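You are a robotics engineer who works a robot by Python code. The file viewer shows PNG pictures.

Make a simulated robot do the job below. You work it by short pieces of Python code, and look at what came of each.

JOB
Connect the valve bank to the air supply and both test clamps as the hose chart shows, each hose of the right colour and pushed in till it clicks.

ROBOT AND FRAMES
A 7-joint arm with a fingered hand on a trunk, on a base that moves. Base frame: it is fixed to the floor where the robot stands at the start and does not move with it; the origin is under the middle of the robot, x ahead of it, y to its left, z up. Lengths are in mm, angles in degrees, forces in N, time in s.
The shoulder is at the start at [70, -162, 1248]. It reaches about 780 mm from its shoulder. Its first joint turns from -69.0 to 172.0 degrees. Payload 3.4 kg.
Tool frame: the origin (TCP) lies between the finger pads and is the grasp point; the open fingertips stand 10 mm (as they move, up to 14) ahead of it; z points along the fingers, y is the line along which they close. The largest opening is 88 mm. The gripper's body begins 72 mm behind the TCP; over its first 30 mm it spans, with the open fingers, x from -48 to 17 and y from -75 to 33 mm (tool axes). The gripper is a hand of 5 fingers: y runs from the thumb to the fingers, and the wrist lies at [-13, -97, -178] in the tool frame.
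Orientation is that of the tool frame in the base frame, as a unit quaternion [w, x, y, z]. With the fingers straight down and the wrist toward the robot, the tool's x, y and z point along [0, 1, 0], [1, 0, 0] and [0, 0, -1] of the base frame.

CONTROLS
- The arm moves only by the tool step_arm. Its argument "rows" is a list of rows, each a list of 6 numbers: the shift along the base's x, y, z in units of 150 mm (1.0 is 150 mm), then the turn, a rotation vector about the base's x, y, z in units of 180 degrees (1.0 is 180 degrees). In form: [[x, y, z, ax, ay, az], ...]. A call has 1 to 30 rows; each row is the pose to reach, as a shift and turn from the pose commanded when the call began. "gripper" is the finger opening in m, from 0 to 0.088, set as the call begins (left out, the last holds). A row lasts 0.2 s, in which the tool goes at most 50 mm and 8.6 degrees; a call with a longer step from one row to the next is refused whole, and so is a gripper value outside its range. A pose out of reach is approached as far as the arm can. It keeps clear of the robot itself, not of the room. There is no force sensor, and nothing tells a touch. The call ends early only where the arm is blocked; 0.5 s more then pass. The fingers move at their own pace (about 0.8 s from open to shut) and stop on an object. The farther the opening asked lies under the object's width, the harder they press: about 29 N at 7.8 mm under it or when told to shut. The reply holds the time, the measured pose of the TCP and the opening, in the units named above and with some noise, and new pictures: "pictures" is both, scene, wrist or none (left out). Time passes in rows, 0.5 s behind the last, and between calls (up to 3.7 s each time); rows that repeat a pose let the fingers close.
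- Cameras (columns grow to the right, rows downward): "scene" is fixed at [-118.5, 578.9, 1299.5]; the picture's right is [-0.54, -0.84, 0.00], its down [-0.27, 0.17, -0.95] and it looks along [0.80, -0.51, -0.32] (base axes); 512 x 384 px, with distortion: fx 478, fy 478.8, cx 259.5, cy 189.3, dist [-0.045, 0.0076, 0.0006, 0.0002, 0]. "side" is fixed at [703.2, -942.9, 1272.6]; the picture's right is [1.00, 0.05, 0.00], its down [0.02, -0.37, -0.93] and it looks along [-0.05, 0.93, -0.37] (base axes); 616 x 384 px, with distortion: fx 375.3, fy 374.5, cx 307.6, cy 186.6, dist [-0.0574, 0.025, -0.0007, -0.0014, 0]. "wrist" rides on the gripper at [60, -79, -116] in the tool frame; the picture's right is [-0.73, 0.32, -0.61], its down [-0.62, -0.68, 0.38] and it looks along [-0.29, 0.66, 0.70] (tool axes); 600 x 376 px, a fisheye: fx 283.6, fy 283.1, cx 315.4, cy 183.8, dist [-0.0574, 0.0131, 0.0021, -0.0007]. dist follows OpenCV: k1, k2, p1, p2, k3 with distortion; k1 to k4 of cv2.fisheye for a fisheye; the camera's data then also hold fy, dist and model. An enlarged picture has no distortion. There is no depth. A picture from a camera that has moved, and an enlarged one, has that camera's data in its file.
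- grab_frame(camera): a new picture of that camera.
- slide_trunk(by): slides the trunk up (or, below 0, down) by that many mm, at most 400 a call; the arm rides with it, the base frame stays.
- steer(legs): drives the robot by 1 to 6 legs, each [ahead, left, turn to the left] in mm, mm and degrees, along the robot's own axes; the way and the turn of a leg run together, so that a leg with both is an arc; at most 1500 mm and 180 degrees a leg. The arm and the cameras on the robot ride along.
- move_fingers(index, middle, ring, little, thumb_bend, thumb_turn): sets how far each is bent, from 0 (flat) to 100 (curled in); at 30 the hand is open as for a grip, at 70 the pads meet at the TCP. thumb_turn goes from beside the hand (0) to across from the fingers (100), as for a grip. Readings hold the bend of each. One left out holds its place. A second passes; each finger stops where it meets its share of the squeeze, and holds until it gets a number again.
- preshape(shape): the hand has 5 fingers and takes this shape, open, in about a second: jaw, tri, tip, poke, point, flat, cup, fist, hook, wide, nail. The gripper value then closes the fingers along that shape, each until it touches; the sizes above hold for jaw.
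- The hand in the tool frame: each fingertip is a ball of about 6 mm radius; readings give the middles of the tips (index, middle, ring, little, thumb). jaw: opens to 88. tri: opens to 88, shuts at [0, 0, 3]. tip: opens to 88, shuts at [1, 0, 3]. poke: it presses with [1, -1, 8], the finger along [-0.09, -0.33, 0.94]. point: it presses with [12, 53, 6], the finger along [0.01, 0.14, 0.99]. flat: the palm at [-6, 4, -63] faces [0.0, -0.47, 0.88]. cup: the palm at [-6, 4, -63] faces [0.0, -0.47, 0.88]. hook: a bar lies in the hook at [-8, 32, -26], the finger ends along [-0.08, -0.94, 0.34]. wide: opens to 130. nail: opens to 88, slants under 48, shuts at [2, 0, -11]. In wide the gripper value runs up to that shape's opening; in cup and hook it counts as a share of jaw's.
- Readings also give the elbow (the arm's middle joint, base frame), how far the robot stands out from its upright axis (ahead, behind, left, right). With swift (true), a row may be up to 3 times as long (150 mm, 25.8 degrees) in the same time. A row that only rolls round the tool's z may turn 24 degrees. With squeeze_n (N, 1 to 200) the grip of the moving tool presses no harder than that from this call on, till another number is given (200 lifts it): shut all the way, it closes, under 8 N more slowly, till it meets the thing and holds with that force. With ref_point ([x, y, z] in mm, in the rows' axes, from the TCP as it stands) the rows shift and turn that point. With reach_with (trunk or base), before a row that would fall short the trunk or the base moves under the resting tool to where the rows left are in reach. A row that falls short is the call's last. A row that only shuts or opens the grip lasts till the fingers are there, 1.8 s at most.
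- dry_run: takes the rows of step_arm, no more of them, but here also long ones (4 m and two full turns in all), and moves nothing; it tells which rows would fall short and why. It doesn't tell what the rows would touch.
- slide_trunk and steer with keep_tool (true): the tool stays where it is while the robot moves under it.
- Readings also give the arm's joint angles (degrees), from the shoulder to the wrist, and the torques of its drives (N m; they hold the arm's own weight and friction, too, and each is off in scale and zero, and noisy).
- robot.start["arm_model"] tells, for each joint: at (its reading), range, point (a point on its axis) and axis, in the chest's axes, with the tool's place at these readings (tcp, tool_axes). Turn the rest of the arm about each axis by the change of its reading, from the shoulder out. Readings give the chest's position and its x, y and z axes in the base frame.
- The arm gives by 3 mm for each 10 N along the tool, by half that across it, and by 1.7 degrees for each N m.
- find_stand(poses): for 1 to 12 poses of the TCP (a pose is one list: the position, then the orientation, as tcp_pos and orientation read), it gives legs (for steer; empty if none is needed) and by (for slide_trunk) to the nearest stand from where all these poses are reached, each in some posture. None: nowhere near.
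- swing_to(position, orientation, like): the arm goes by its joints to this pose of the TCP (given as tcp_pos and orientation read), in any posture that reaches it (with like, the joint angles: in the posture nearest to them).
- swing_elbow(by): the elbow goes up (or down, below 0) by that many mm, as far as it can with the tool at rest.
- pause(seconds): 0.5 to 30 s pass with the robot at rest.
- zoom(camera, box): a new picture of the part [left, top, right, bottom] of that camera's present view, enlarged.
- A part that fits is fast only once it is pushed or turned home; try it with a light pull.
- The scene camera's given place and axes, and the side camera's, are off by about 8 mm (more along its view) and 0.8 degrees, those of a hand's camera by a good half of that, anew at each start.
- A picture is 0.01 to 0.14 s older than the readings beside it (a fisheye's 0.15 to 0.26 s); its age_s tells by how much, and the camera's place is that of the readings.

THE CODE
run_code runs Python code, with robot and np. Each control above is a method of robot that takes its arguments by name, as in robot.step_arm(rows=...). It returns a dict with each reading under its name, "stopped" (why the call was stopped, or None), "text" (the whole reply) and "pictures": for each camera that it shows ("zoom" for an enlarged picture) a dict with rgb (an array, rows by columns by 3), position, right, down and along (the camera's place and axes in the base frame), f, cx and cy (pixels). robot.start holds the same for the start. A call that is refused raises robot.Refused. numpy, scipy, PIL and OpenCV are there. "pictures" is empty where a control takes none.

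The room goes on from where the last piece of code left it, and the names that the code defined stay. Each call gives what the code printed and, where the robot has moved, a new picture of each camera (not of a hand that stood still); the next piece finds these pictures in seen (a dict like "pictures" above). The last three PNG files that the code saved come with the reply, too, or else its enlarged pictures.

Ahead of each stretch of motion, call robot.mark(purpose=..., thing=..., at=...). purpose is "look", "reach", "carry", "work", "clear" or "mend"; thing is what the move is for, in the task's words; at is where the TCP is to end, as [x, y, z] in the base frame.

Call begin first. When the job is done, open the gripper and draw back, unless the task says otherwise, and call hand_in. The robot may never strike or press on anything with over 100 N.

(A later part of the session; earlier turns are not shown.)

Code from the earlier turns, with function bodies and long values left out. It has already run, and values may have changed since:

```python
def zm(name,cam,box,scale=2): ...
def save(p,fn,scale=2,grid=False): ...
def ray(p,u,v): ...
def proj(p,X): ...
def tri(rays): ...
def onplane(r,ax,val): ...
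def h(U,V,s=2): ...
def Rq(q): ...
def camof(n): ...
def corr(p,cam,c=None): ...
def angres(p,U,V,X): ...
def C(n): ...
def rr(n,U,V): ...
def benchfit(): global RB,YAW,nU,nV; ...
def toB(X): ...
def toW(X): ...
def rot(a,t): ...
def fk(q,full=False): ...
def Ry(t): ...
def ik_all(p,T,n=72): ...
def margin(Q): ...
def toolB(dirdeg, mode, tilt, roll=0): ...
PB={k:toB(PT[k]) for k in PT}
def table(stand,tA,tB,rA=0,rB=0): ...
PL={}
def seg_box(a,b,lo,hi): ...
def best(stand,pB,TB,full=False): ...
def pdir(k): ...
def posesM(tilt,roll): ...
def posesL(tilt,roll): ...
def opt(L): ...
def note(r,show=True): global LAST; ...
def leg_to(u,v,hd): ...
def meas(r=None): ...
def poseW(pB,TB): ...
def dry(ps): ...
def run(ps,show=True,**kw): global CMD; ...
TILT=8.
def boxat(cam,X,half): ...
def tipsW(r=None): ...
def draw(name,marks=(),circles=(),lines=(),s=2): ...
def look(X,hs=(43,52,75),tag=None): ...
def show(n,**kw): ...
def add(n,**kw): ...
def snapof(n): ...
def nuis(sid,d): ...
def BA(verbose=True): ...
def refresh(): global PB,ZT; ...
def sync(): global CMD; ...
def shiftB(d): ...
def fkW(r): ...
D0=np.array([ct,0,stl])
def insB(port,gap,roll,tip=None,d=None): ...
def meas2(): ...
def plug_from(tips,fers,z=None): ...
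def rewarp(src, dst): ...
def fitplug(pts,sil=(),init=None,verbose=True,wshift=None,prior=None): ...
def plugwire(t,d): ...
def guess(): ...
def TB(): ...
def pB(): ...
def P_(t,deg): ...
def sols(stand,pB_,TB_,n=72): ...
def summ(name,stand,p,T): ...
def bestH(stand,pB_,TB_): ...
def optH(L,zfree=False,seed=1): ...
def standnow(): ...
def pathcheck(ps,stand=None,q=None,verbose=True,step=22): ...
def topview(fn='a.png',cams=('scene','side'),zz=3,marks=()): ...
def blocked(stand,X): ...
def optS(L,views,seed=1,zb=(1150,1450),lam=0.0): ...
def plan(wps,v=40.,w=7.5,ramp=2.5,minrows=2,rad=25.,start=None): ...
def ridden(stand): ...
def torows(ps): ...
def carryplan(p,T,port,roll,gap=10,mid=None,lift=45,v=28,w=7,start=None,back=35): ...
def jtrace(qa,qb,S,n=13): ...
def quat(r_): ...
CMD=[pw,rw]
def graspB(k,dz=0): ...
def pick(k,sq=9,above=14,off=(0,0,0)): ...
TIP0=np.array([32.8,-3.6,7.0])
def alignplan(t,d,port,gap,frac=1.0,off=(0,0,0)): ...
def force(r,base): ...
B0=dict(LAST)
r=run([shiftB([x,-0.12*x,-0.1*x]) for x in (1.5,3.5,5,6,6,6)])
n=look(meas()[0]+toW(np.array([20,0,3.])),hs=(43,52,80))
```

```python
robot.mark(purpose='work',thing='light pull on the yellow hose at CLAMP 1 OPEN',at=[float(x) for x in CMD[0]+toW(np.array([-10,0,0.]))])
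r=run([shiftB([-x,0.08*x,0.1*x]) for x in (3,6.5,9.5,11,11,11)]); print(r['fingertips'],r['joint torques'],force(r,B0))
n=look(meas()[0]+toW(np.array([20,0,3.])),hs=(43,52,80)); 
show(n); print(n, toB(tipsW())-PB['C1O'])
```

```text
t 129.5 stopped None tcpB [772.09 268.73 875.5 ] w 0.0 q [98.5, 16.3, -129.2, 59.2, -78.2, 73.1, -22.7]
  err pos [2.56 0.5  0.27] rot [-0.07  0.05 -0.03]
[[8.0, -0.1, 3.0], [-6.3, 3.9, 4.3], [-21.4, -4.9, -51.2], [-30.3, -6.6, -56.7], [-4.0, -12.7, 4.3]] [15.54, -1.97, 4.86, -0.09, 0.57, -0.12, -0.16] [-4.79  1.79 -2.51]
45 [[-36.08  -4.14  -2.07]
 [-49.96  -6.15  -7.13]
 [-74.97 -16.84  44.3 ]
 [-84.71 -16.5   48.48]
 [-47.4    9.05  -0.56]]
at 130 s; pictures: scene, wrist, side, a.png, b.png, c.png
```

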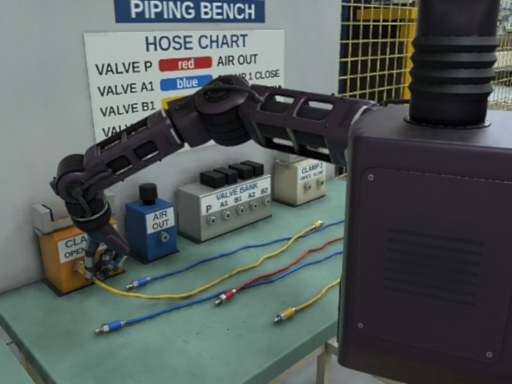

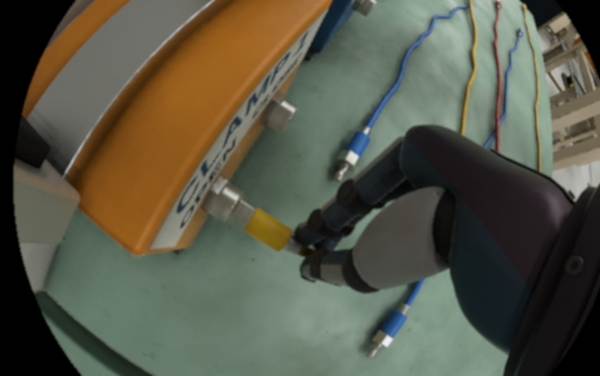

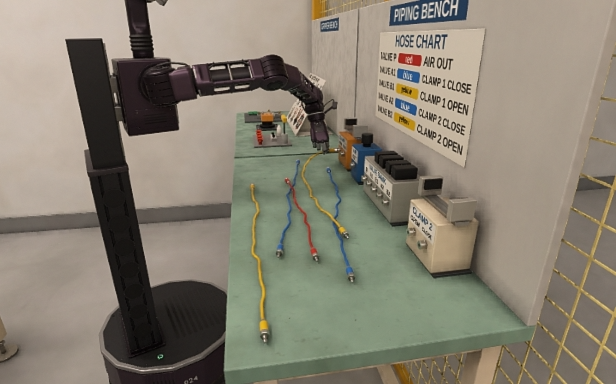

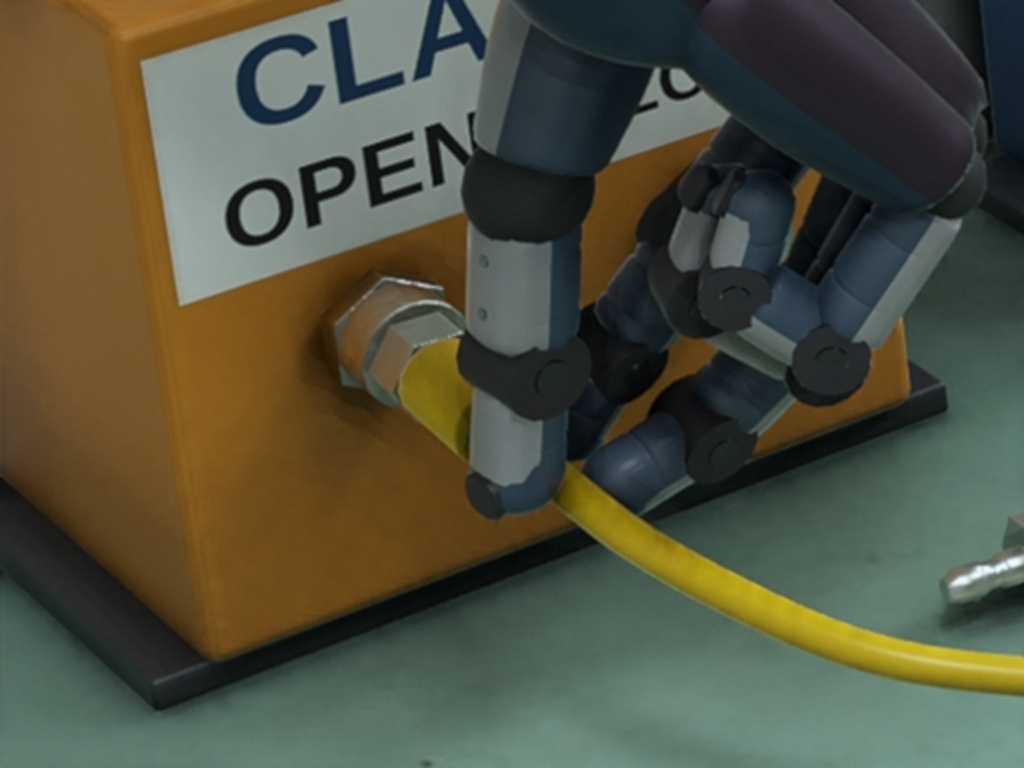

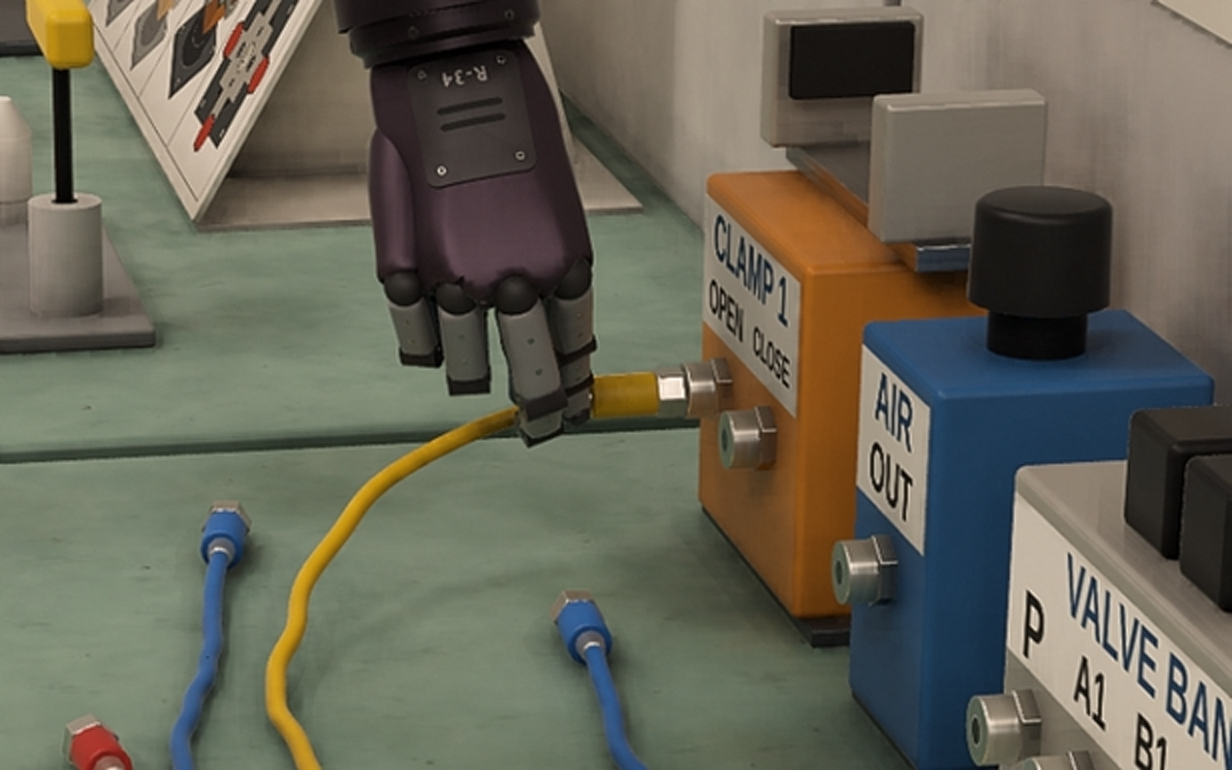

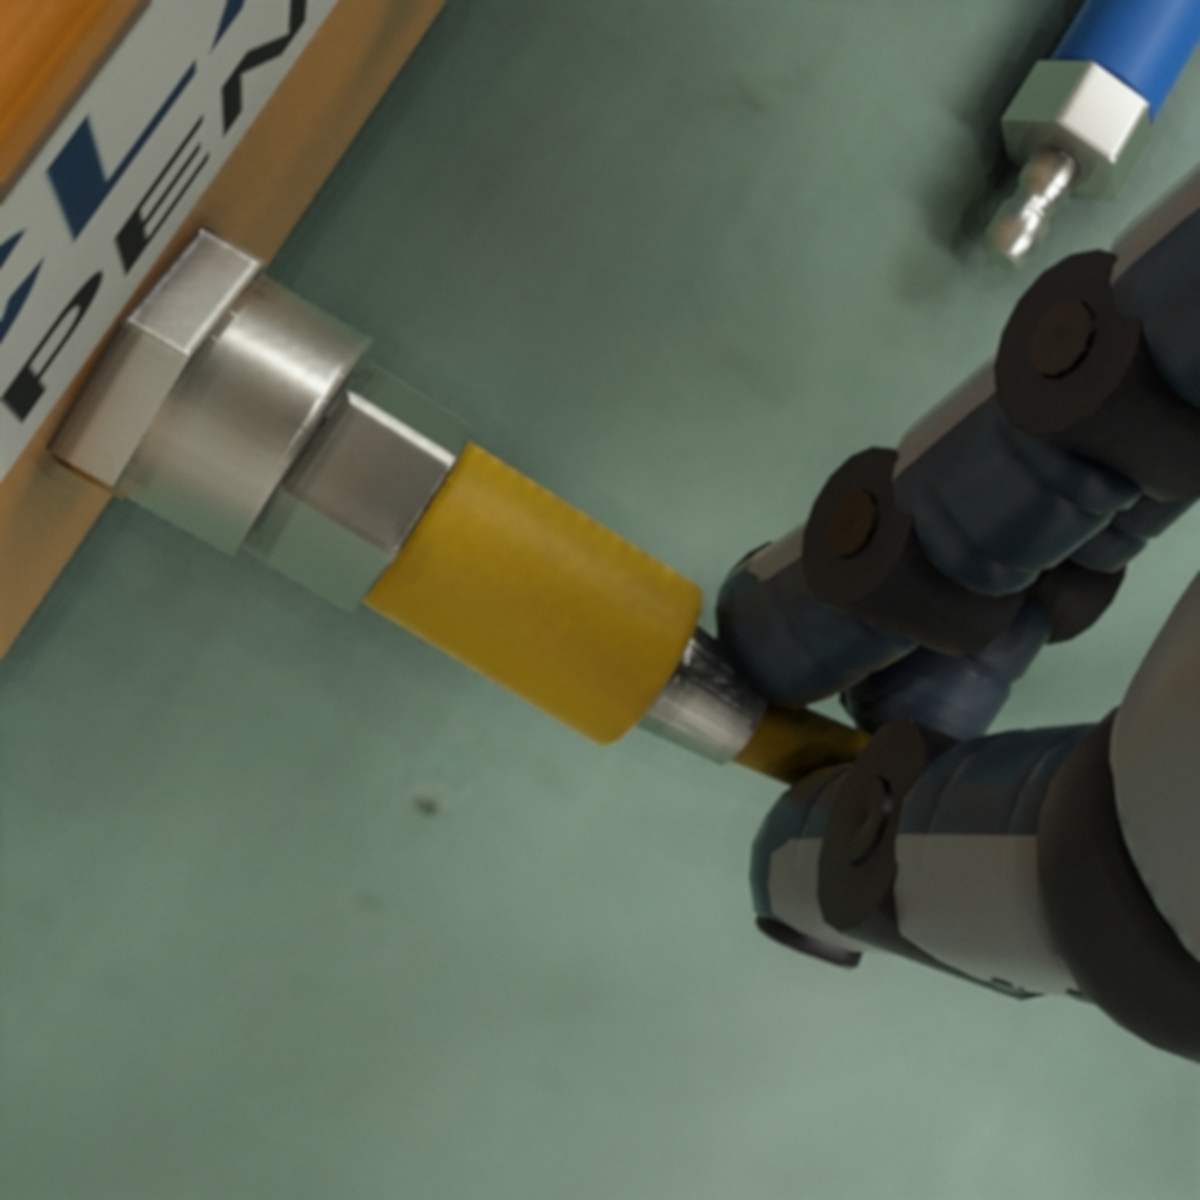

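```python
t,d=PL['BbL']; print(t,d, PL.keys())
n=look(toW(t-25*d),hs=(43,52,52)); show(n,lines=plugwire(t,d)); print(n)
```

```text
[765.53 213.41 829.28] [ 0.08  1.   -0.02] dict_keys(['BaL', 'BbL', 'Y2L', 'RL', 'Y1L', 'Y1R', 'BaR', 'RR', 'BbR', 'Y2R'])
46
at 130 s; pictures: a.png, b.png, c.png
```

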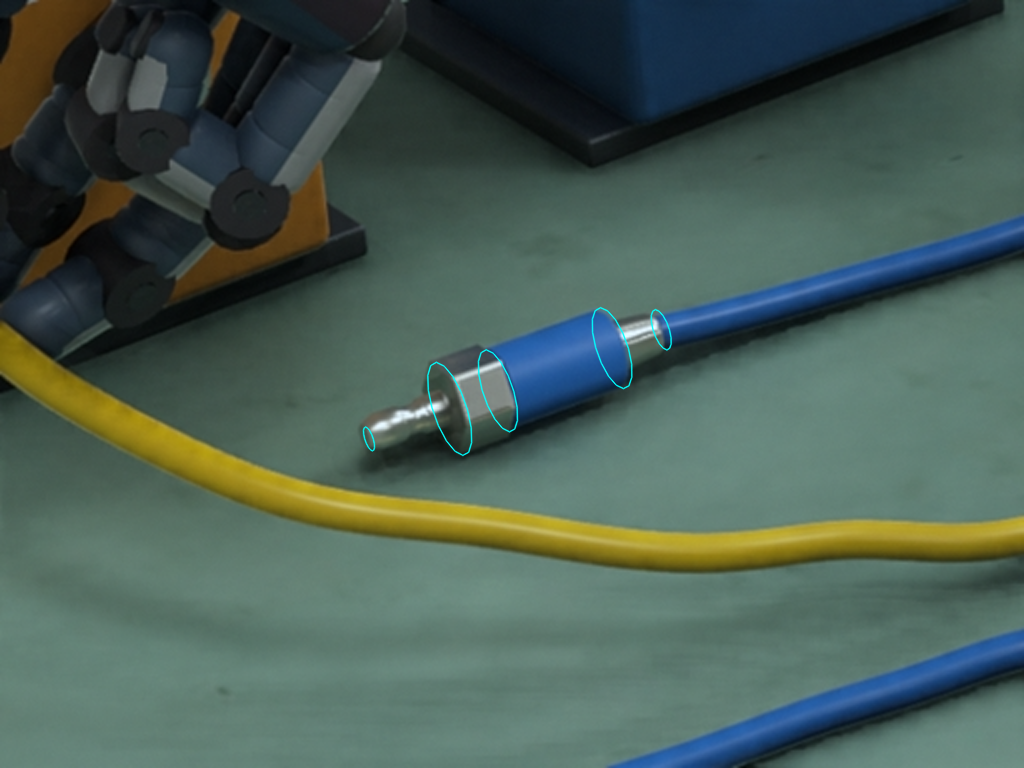

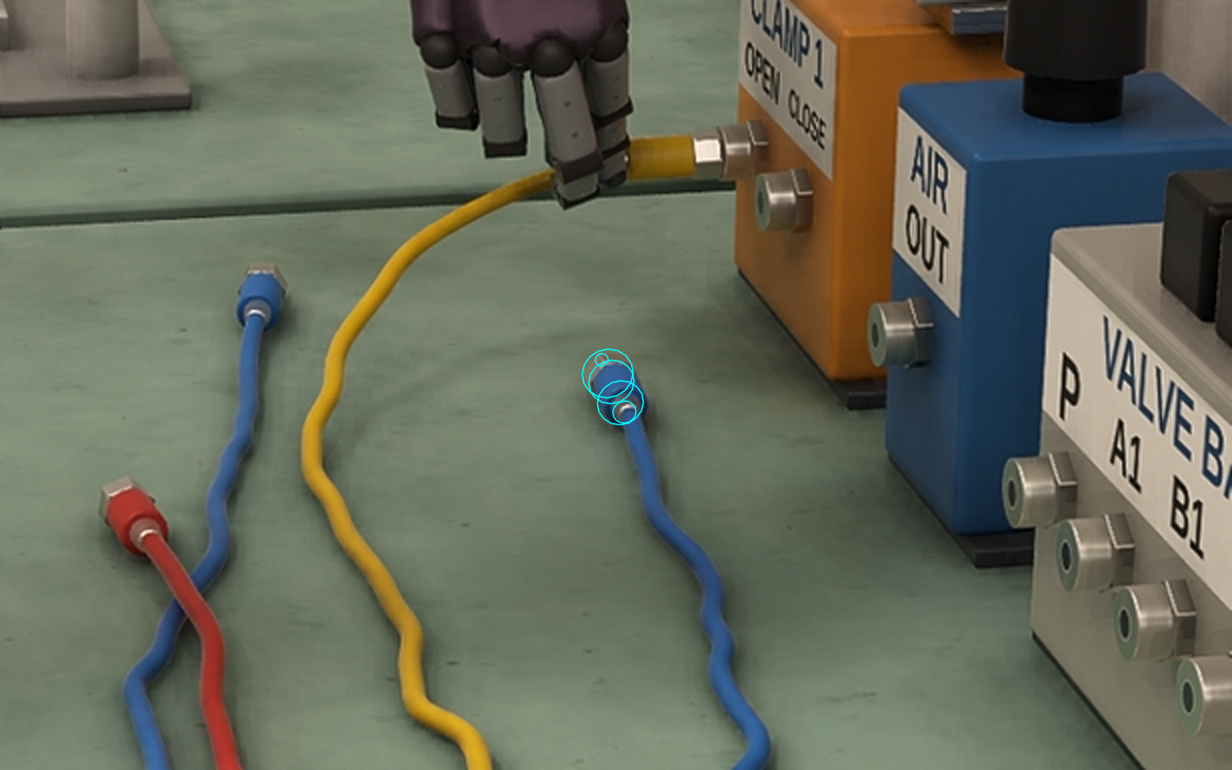

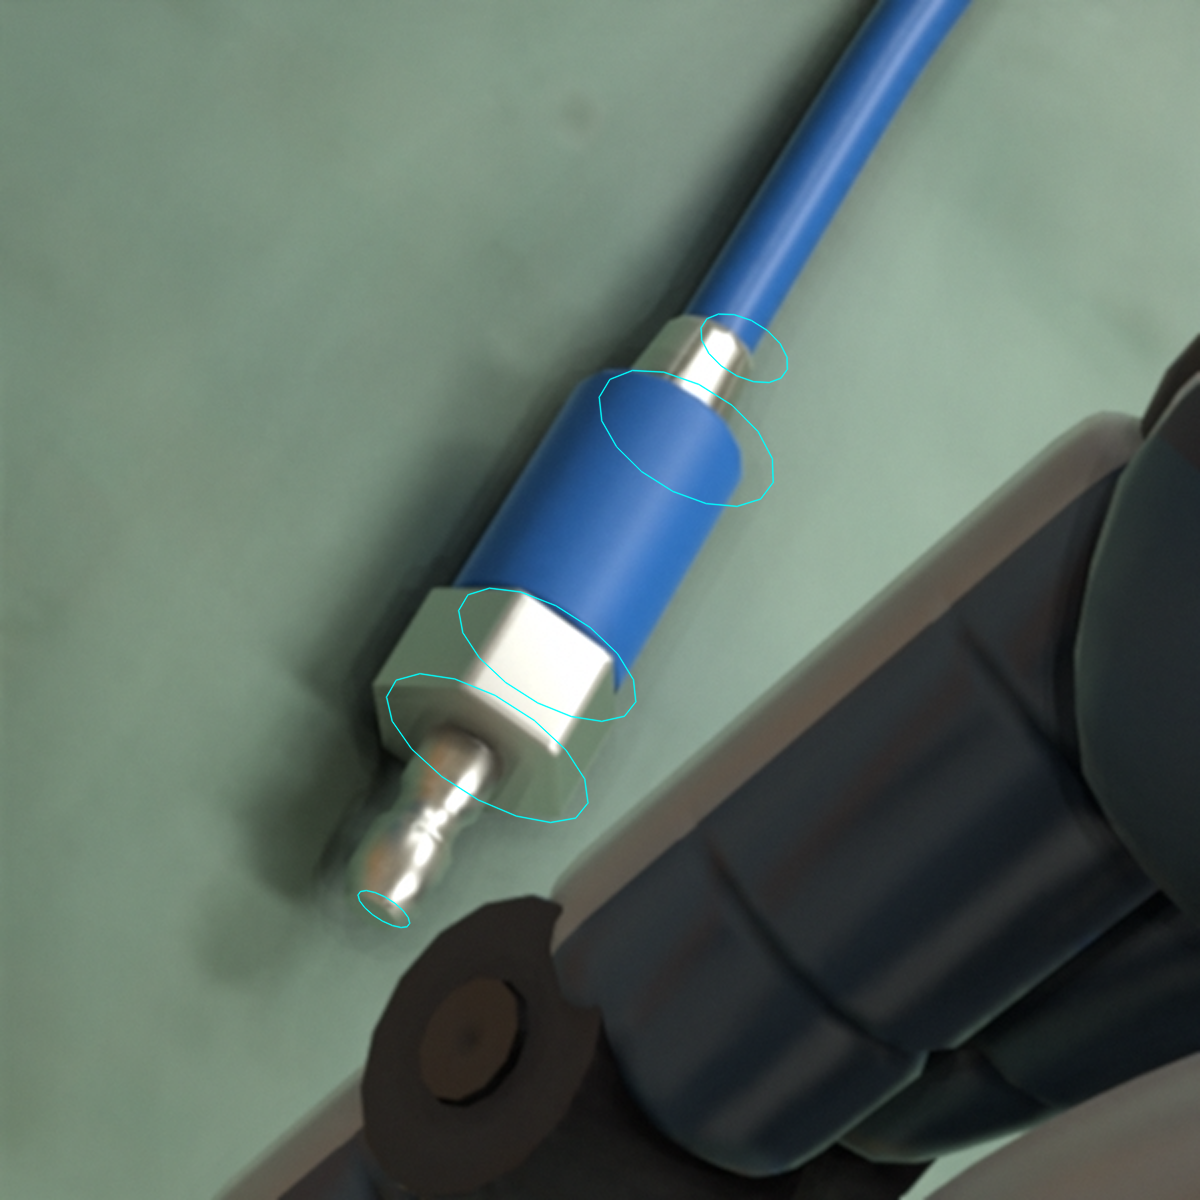

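```python
t,d,ws=fitplug([('w46',472,745,14),('w46',382,905,0),('w46',718,345,52),('c46',366,437,0),('c46',445,405,14),('c46',660,330,52),('s46',626,411,52)],
  sil=[('w46',560,412),('w46',470,558),('w46',725,510),('w46',640,650),('c46',540,329),('c46',560,408)],init=PL['BbL'])
PL['BbL']=(t,d); GD=41.; print(TIP0,D0,TILT)
TIP0=np.array([GD*np.cos(np.radians(TILT)),-1.0,1.6+GD*np.sin(np.radians(TILT))]); print(TIP0)
pg,Tg=graspB('BbL'); print(pg,pdir('BbL'))
p0_,T0_=pB(),TB()
wp=[poseW(p0_+[-6,-8,32],toolB(6,'A',10,16)),poseW(pg+[-4,8,62],toolB(60,'A',9,4)),poseW(pg+[0,0,25],Tg)]
ps=plan(wp,v=26,w=7.5)
dry(ps); val,out=pathcheck(ps,verbose=2)
ps2=carryplan(pg+[0,0,20],Tg,'C1C',26,lift=25)
val2,out2=pathcheck(ps+plan([poseW(pg,Tg),poseW(pg+[0,0,20],Tg)],start=list(ps[-1]))+ps2,verbose=2)
```

```text
tip [765.01 213.88 830.29] yaw,pitch [86.62  0.29] wshift [-0.93  0.68  1.63] sd [0.37 0.24 0.34 0.3  0.44] maxres 1.9
[32.8 -3.6  7. ] [0.99 0.   0.14] 8.0
[40.6  -1.    7.31]
[763.2  172.91 830.94] 86.62439474250263
dry 15 every row is in reach
fingertips at the last pose, as now bent (base frame): [[706.0, 344.0, 854.0], [712.0, 331.0, 851.0], [707.0, 307.0, 905.0], [708.0, 297.0, 909.0], [696.0, 330.0, 852.0]]
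path margin 10.6
1 [ 101.   15. -135.   60.  -74.   71.  -24.] 16 [ 566.  118. 1187.]
2 [ 104.   13. -138.   62.  -72.   71.  -26.] 13 [ 563.  121. 1203.]
3 [ 107.   15. -139.   67.  -75.   71.  -30.] 10 [ 562.  113. 1214.]
4 [ 107.   18. -136.   72.  -83.   71.  -32.] 10 [ 564.   95. 1215.]
5 [ 107.   22. -134.   77.  -90.   71.  -35.] 10 [ 566.   75. 1213.]
6 [ 108.   24. -136.   81.  -94.   68.  -39.] 11 [ 566.   62. 1218.]
7 [ 107.   28. -134.   85. -101.   67.  -43.] 13 [ 566.   42. 1214.]
8 [ 107.   32. -131.   89. -107.   67.  -47.] 14 [ 565.   22. 1207.]
9 [ 105.   36. -129.   92. -113.   66.  -53.] 15 [ 564.    2. 1200.]
10 [ 106.   38. -131.   94. -117.   63.  -57.] 16 [ 561.  -11. 1201.]
11 [ 104.   42. -128.   96. -122.   61.  -63.] 19 [ 558.  -28. 1188.]
12 [ 100.   45. -125.   96. -127.   58.  -70.] 22 [ 555.  -42. 1173.]
13 [  96.   48. -121.   96. -131.   55.  -77.] 26 [ 551.  -55. 1157.]
14 [  92.   50. -116.   96. -133.   54.  -83.] 27 [ 547.  -64. 1142.]
15 [  92.   50. -116.   96. -134.   52.  -84.] 29 [ 547.  -65. 1141.]
path margin 11.7
1 [ 101.   15. -135.   60.  -74.   71.  -24.] 16 [ 566.  118. 1187.]
2 [ 104.   13. -138.   62.  -72.   71.  -26.] 13 [ 563.  121. 1203.]
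3 [ 107.   15. -139.   67.  -75.   71.  -30.] 10 [ 562.  113. 1214.]
4 [ 107.   18. -136.   72.  -83.   71.  -32.] 10 [ 564.   95. 1215.]
5 [ 107.   22. -134.   77.  -90.   71.  -35.] 10 [ 566.   75. 1213.]
6 [ 108.   24. -136.   81.  -94.   68.  -39.] 11 [ 566.   62. 1218.]
7 [ 107.   28. -134.   85. -101.   67.  -43.] 13 [ 566.   42. 1214.]
8 [ 107.   32. -131.   89. -107.   67.  -47.] 14 [ 565.   22. 1207.]
9 [ 105.   36. -129.   92. -113.   66.  -53.] 15 [ 564.    2. 1200.]
10 [ 106.   38. -131.   94. -117.   63.  -57.] 16 [ 561.  -11. 1201.]
11 [ 104.   42. -128.   96. -122.   61.  -63.] 19 [ 558.  -28. 1188.]
12 [ 100.   45. -125.   96. -127.   58.  -70.] 22 [ 555.  -42. 1173.]
13 [  96.   48. -121.   96. -131.   55.  -77.] 26 [ 551.  -55. 1157.]
14 [  92.   50. -116.   96. -133.   54.  -83.] 27 [ 547.  -64. 1142.]
15 [  92.   50. -116.   96. -134.   52.  -84.] 29 [ 547.  -65. 1141.]
16 [  91.   50. -116.   96. -134.   52.  -84.] 29 [ 547.  -65. 1139.]
17 [  89.   50. -116.   94. -136.   51.  -83.] 28 [ 548.  -62. 1131.]
18 [  90.   50. -116.   95. -135.   52.  -83.] 29 [ 547.  -64. 1136.]
19 [  91.   50. -116.   96. -134.   52.  -84.] 29 [ 547.  -65. 1138.]
20 [  92.   50. -116.   96. -134.   52.  -84.] 29 [ 547.  -66. 1142.]
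21 [  94.   51. -117.   97. -131.   54.  -84.] 27 [ 546.  -67. 1150.]
22 [  98.   48. -121.   97. -128.   56.  -76.] 25 [ 550.  -56. 1165.]
23 [ 101.   46. -125.   97. -125.   57.  -68.] 22 [ 554.  -44. 1176.]
24 [ 101.   44. -124.   96. -122.   60.  -63.] 21 [ 556.  -38. 1176.]
25 [ 103.   42. -128.   95. -118.   60.  -56.] 19 [ 559.  -26. 1187.]
26 [ 103.   41. -127.   94. -115.   63.  -52.] 18 [ 561.  -20. 1187.]
27 [ 105.   38. -131.   93. -110.   62.  -46.] 16 [ 562.   -7. 1197.]
28 [ 105.   37. -130.   92. -106.   64.  -42.] 17 [ 563.   -2. 1197.]
29 [ 105.   36. -129.   91. -103.   66.  -38.] 15 [ 564.    4. 1197.]
30 [ 107.   33. -133.   89.  -96.   64.  -33.] 14 [ 565.   15. 1207.]
31 [ 106.   33. -132.   88.  -93.   66.  -29.] 15 [ 565.   20. 1206.]
32 [ 106.   32. -132.   86.  -89.   67.  -25.] 14 [ 566.   24. 1206.]
33 [ 106.   31. -131.   84.  -85.   68.  -21.] 13 [ 567.   28. 1205.]
34 [ 104.   30. -131.   79.  -81.   68.  -20.] 13 [ 569.   37. 1199.]
35 [ 103.   28. -130.   73.  -79.   68.  -24.] 13 [ 570.   45. 1191.]
36 [ 102.   28. -130.   71.  -79.   68.  -26.] 13 [ 571.   48. 1188.]
at 130 s; pictures: scene, wrist, side
```

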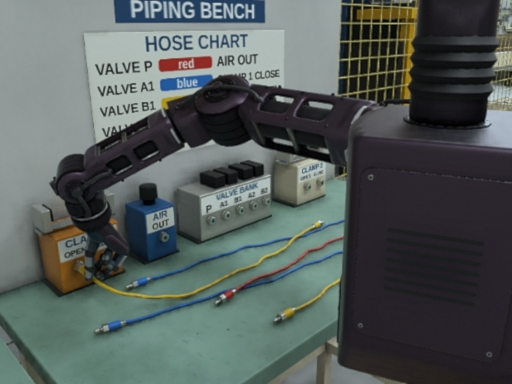

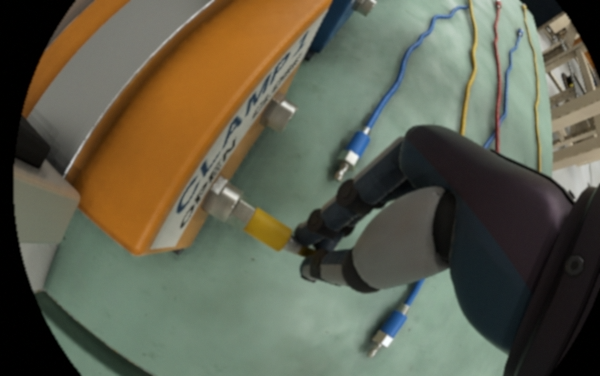

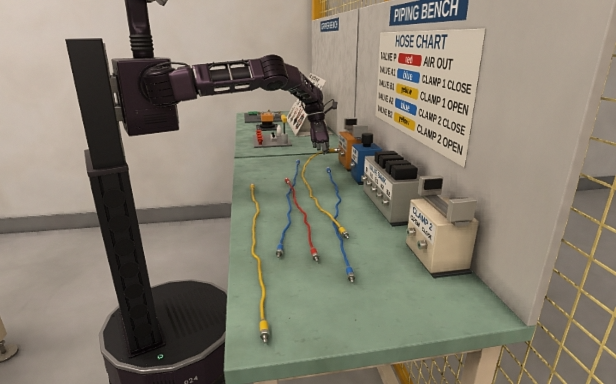

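```python
robot.mark(purpose='reach',thing='blue hose plug for CLAMP 1 CLOSE',at=[float(x) for x in toW(pg)])
wp=[poseW(p0_+[-6,-11,30],toolB(6,'A',10,17)),poseW(pg+[-4,8,62],toolB(60,'A',9,4)),poseW(pg+[0,0,30],Tg),poseW(pg,Tg)]
ps=[shiftB([2.5,0,0]),shiftB([2.5,0,0])]+plan(wp,v=24,w=7.5,ramp=3); ps+=ps[-1:]*2
print(len(ps))
r=run(ps,gripper=0.028); print(r['fingertips'])
n=look(meas()[0]+[0,0,-3],hs=(43,52,60)); show(n,lines=plugwire(*PL['BbL'])); print(n)
```

```text
21
t 134.0 stopped None tcpB [764.04 173.18 832.3 ] w 26.5 q [93.9, 47.2, -125.1, 93.8, -136.0, 47.1, -77.2]
  err pos [0.84 0.27 1.36] rot [ 0.04 -0.09  0.03]
[[8.2, 20.1, 3.9], [-7.5, 19.6, 3.1], [-20.5, -6.3, -45.8], [-31.0, -6.9, -52.6], [-0.3, -21.0, 2.6]]
47
at 134 s; pictures: scene, wrist, side, a.png, b.png, c.png
```

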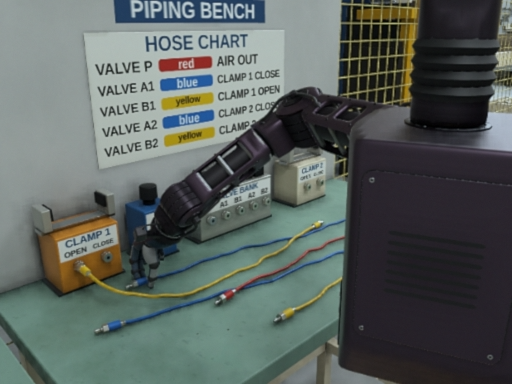

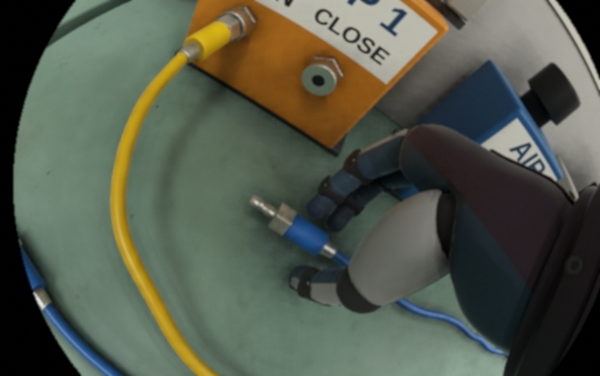

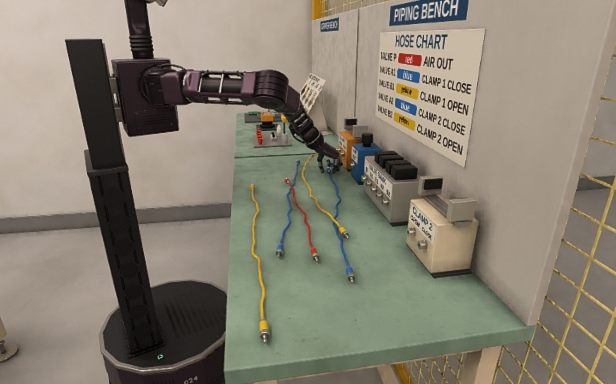

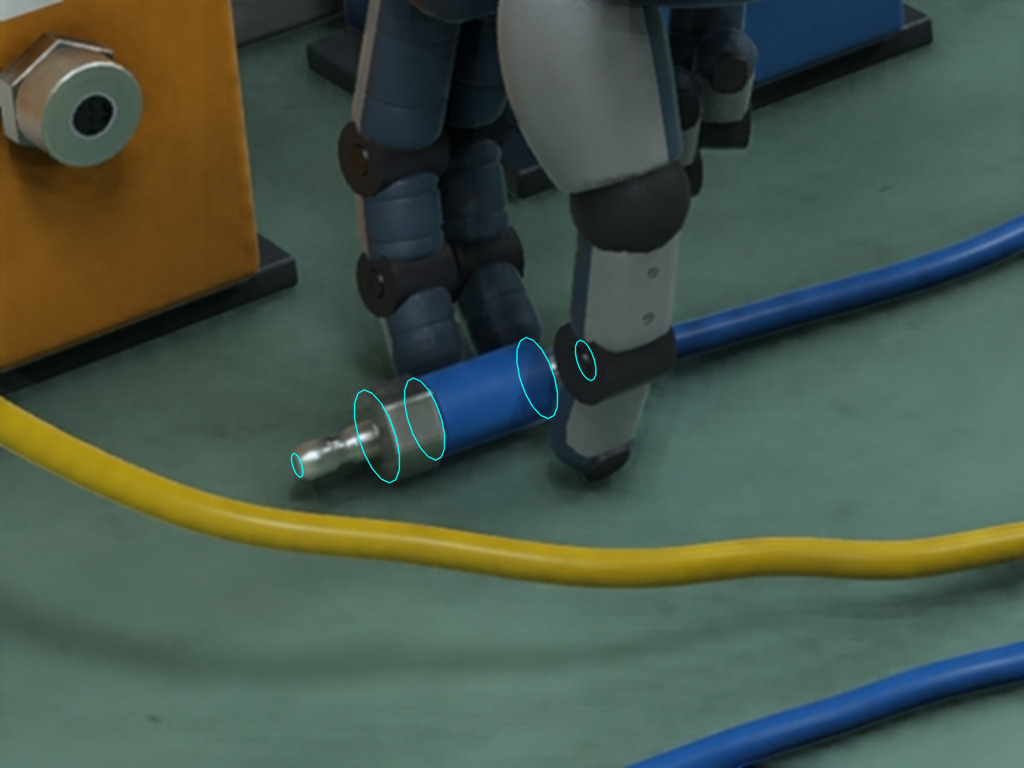

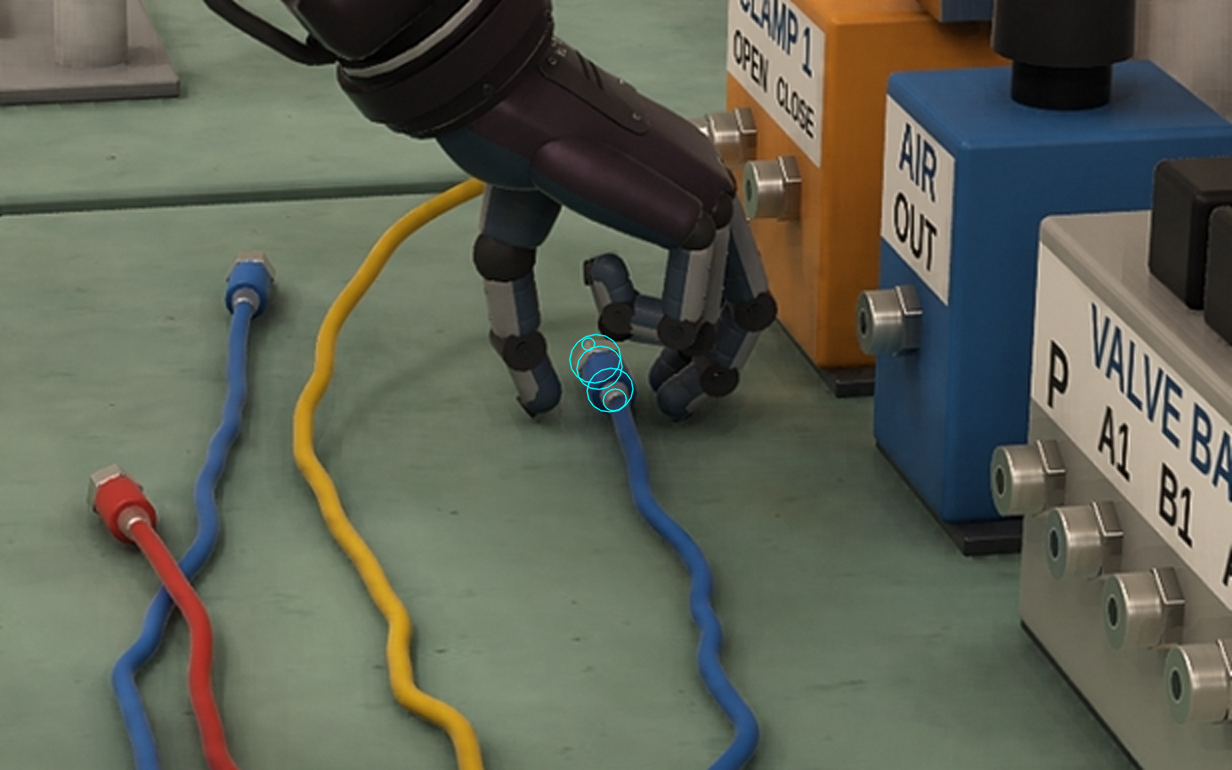

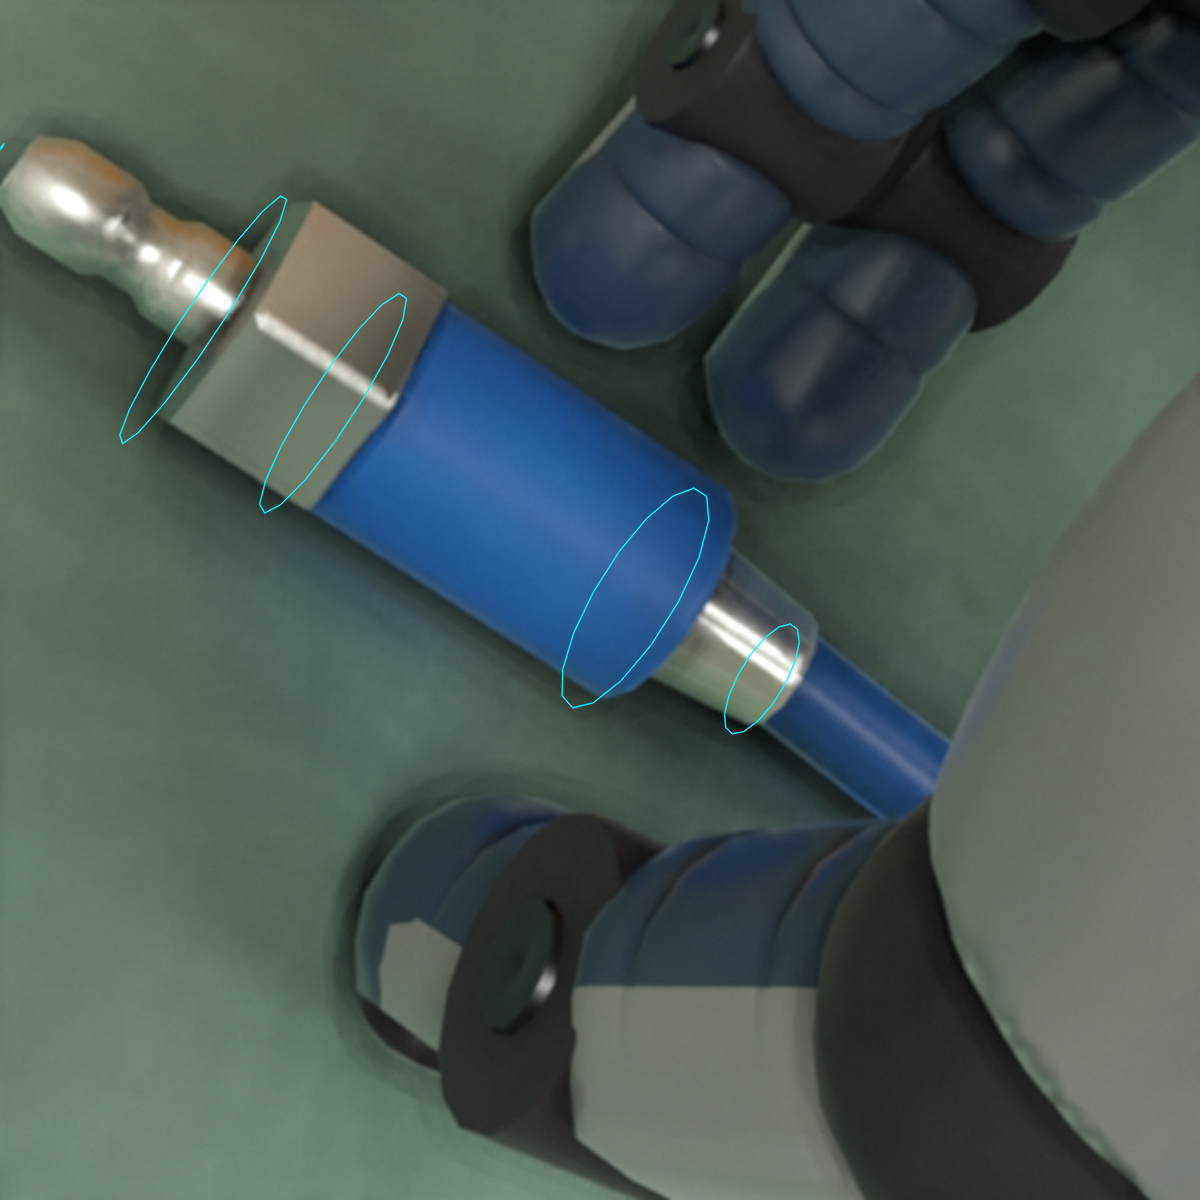

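```python
r=run([shiftB([0,0,0])],gripper=0.0,squeeze_n=9); print(r['fingertips'])
n=look(meas()[0]+[0,0,-3],hs=(43,52,60)); show(n,lines=plugwire(*PL['BbL'])); print(n)
```

```text
t 135.3 stopped None tcpB [763.94 173.2  832.5 ] w 9.3 q [94.0, 47.2, -125.1, 93.9, -135.9, 47.2, -77.3]
  err pos [0.74 0.29 1.56] rot [ 0.04 -0.09  0.03]
[[6.6, 8.3, 2.7], [-7.0, 6.2, 3.2], [-20.5, -6.3, -45.8], [-31.0, -6.9, -52.6], [-0.1, -15.4, 2.0]]
48
at 135 s; pictures: scene, wrist, side, a.png, b.png, c.png
```

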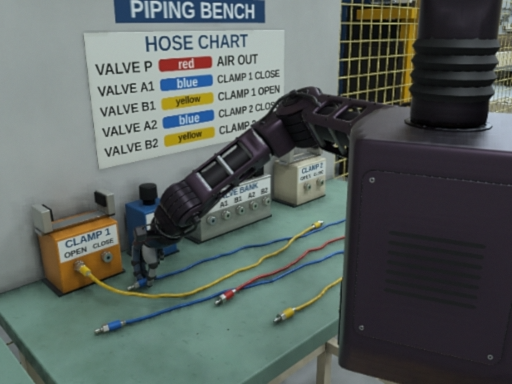

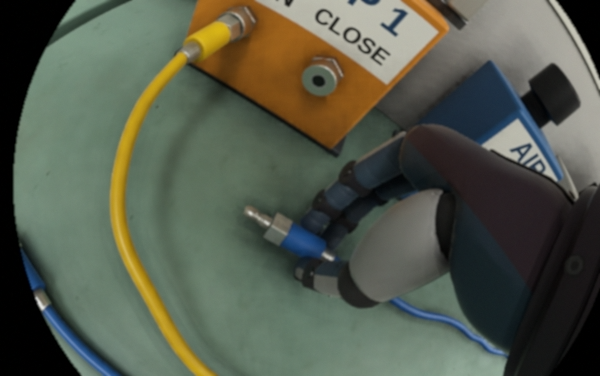

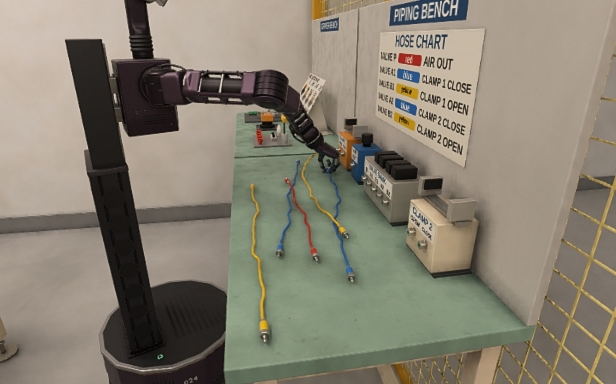

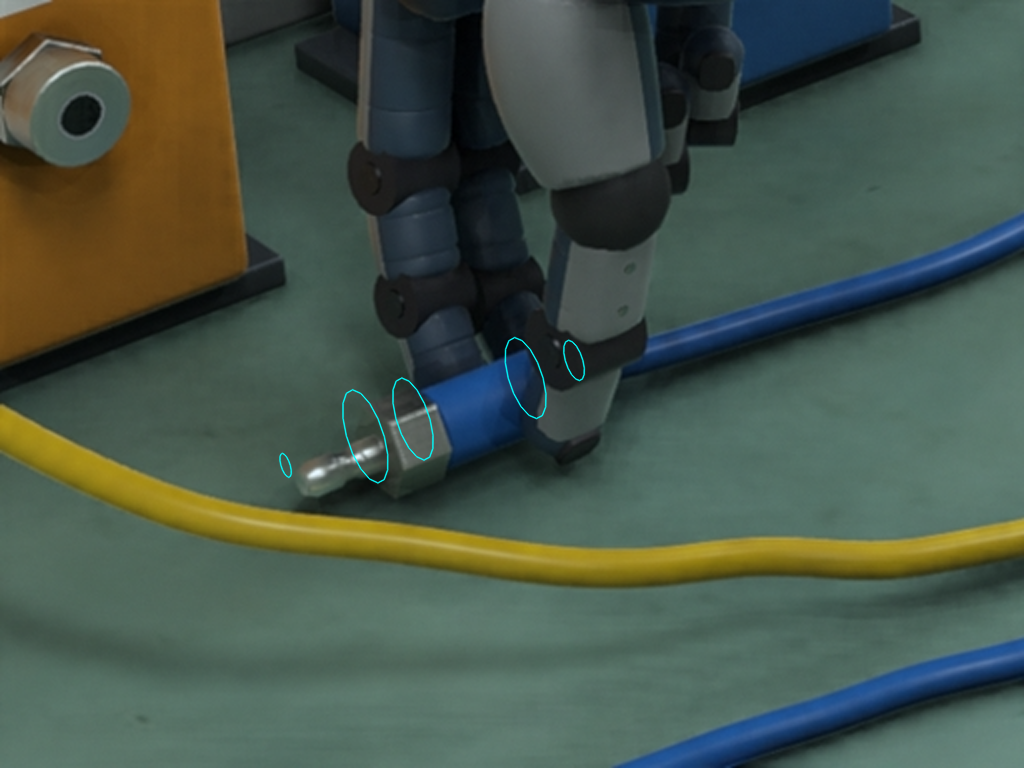

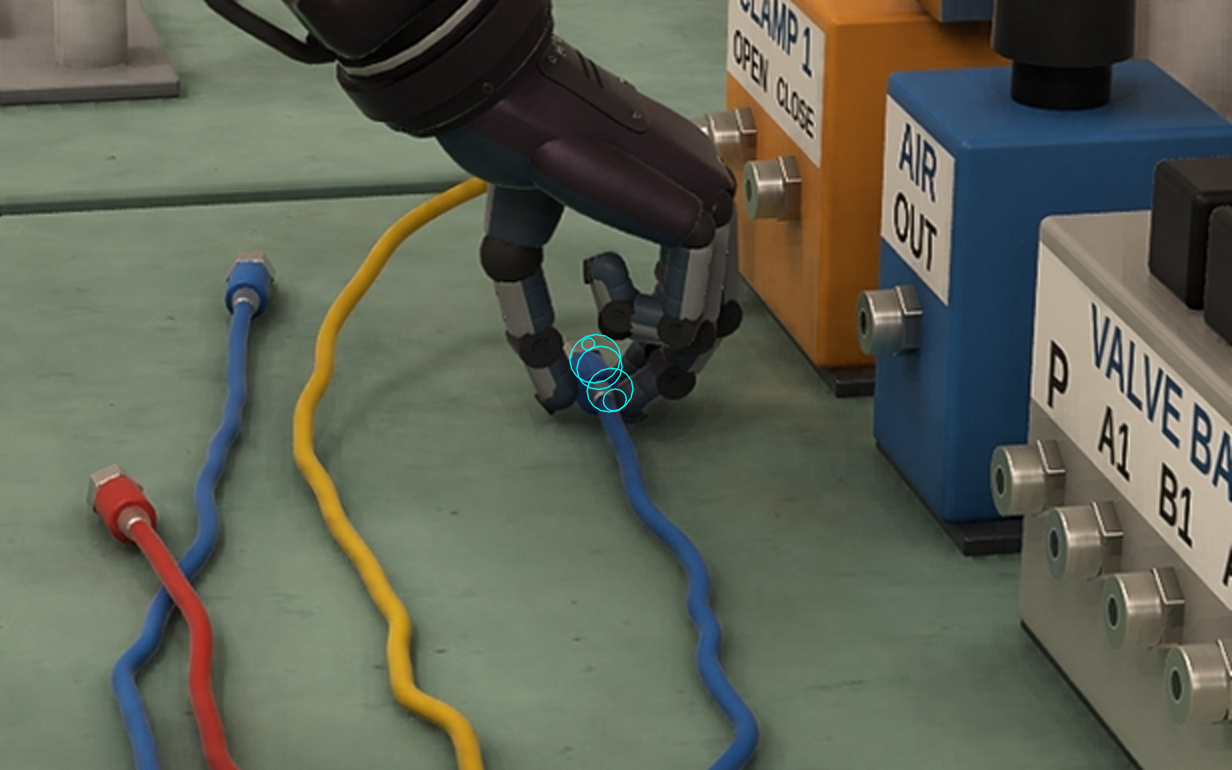

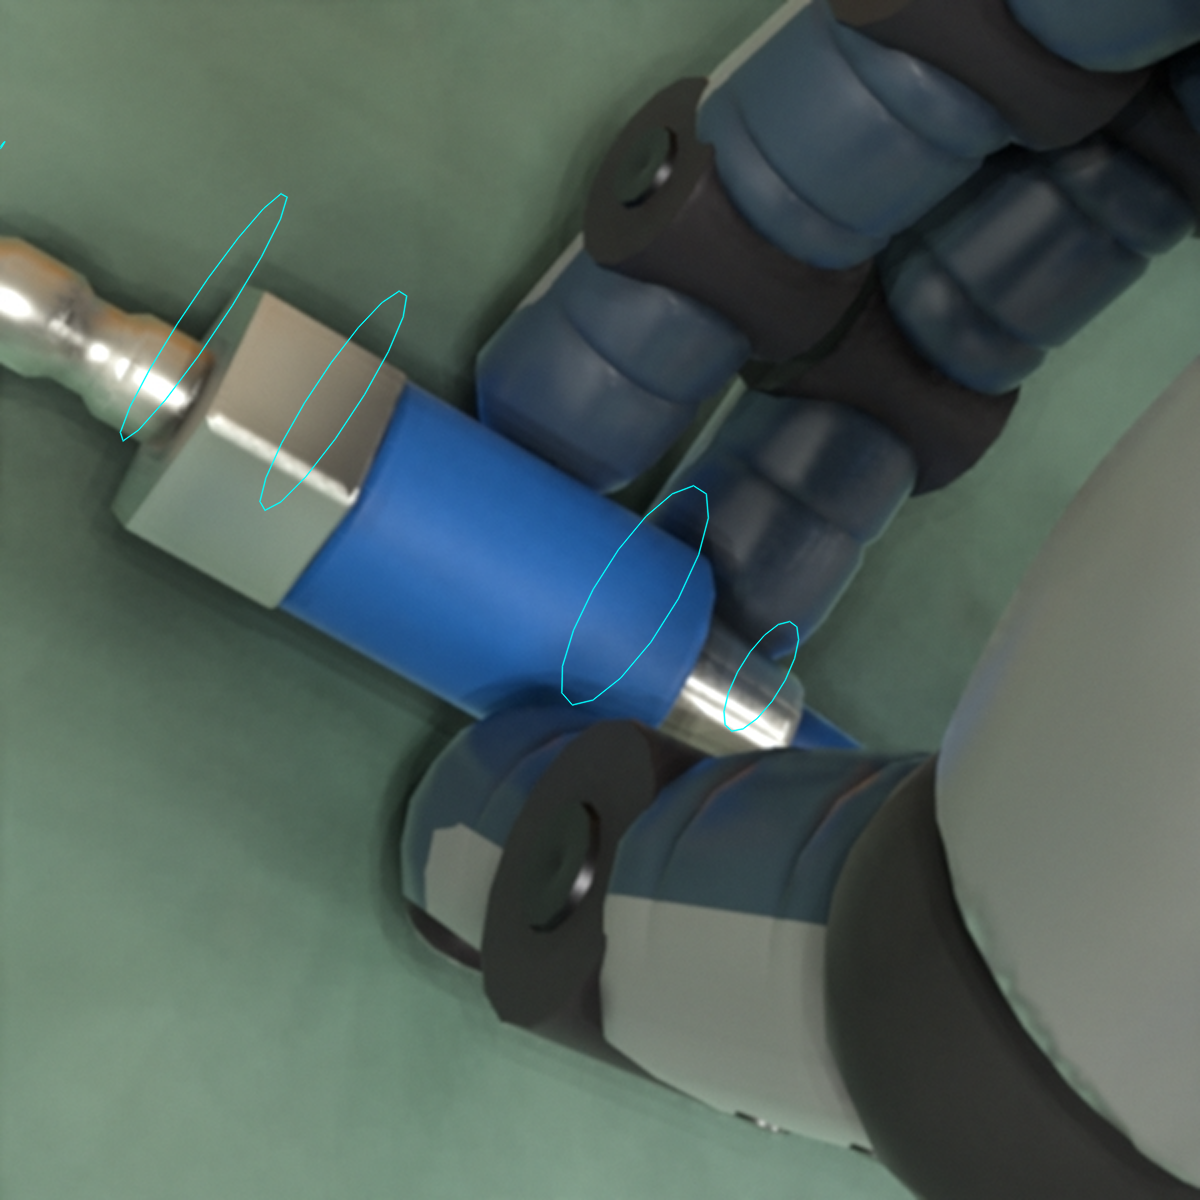

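```python
def inhand(t,d,ws):
    p,q=meas2(); T_=(RB.inv()*q).as_matrix(); return T_.T@(t-toB(p)-ws),T_.T@d
t,d,ws=fitplug([('w48',185,410,14),('w48',768,728,52),('c48',300,482,0),('c48',385,455,14)],
  sil=[('w48',450,406),('w48',680,536),('w48',320,628),('w48',470,710),('c48',470,372),('c48',490,453)],init=PL['BbL'])
TIPH,DH=inhand(t,d,ws); print(TIPH,DH)
def carry2(port,roll,tip,d,gap=10,lift=40,mid=None,v=26,w=7,back=22,up=6,start=None):
    pI,TI=insB(port,gap,roll,tip,d)
    p,T=(pB(),TB()) if start is None else start
    s0=list(poseW(p,T))
    pre=[poseW(p+[0,0,4],T),poseW(p+[0,0,12],T)]
    wps=[poseW(p+[0,0,lift],T)]+([poseW(*m) for m in mid] if mid else [])+[poseW(pI+[-back,0,up],TI),poseW(pI,TI)]
    ps=pre+plan(wps,v=v,w=w,start=list(pre[-1]),ramp=2.0)
    return ps+ps[-1:]*2,pI,TI
ps,pI,TI=carry2('C1C',26,TIPH,DH); print(pI,len(ps)); dry(ps); pathcheck(ps)
robot.mark(purpose='carry',thing='blue hose plug to CLAMP 1 CLOSE',at=[float(x) for x in toW(pI)])
r=run(ps); print(r['fingertips'],r['joint torques'])
n=look(meas()[0]+toW(np.array([25,0,0.])),hs=(43,52,70)); show(n,marks=[toW(PB['C1C'])],lines=plugwire(PB['C1C']-[10,0,0],np.array([1.,0,0]))); print(n)
```

```text
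tip [760.15 213.36 828.46] yaw,pitch [90.19 -0.12] wshift [ 0.42  1.18 -0.18] sd [1.49 0.77 1.07 0.86 1.11] maxres 1.7
[38.4  -5.88  9.42] [ 0.99 -0.06  0.14]
[766.9  212.54 878.2 ] 21
dry 21 every row is in reach
fingertips at the last pose, as now bent (base frame): [[711.0, 370.0, 873.0], [696.0, 370.0, 873.0], [679.0, 358.0, 920.0], [668.0, 355.0, 925.0], [700.0, 389.0, 883.0]]
path margin 12.2
t 139.7 stopped None tcpB [768.11 211.11 878.3 ] w 1.5 q [97.3, 30.0, -120.2, 67.9, -83.8, 75.5, -24.9]
  err pos [ 1.21 -1.44  0.1 ] rot [-0.06  0.08  0.01]
[[8.2, 5.9, 3.7], [-6.8, 5.4, 4.1], [-21.2, -4.0, -54.1], [-30.9, -5.5, -59.3], [-1.3, -13.2, 2.5]] [15.3, -1.23, 5.05, -1.1, -0.18, -0.06, 0.02]
49
at 141 s; pictures: scene, wrist, side, a.png, b.png, c.png
```

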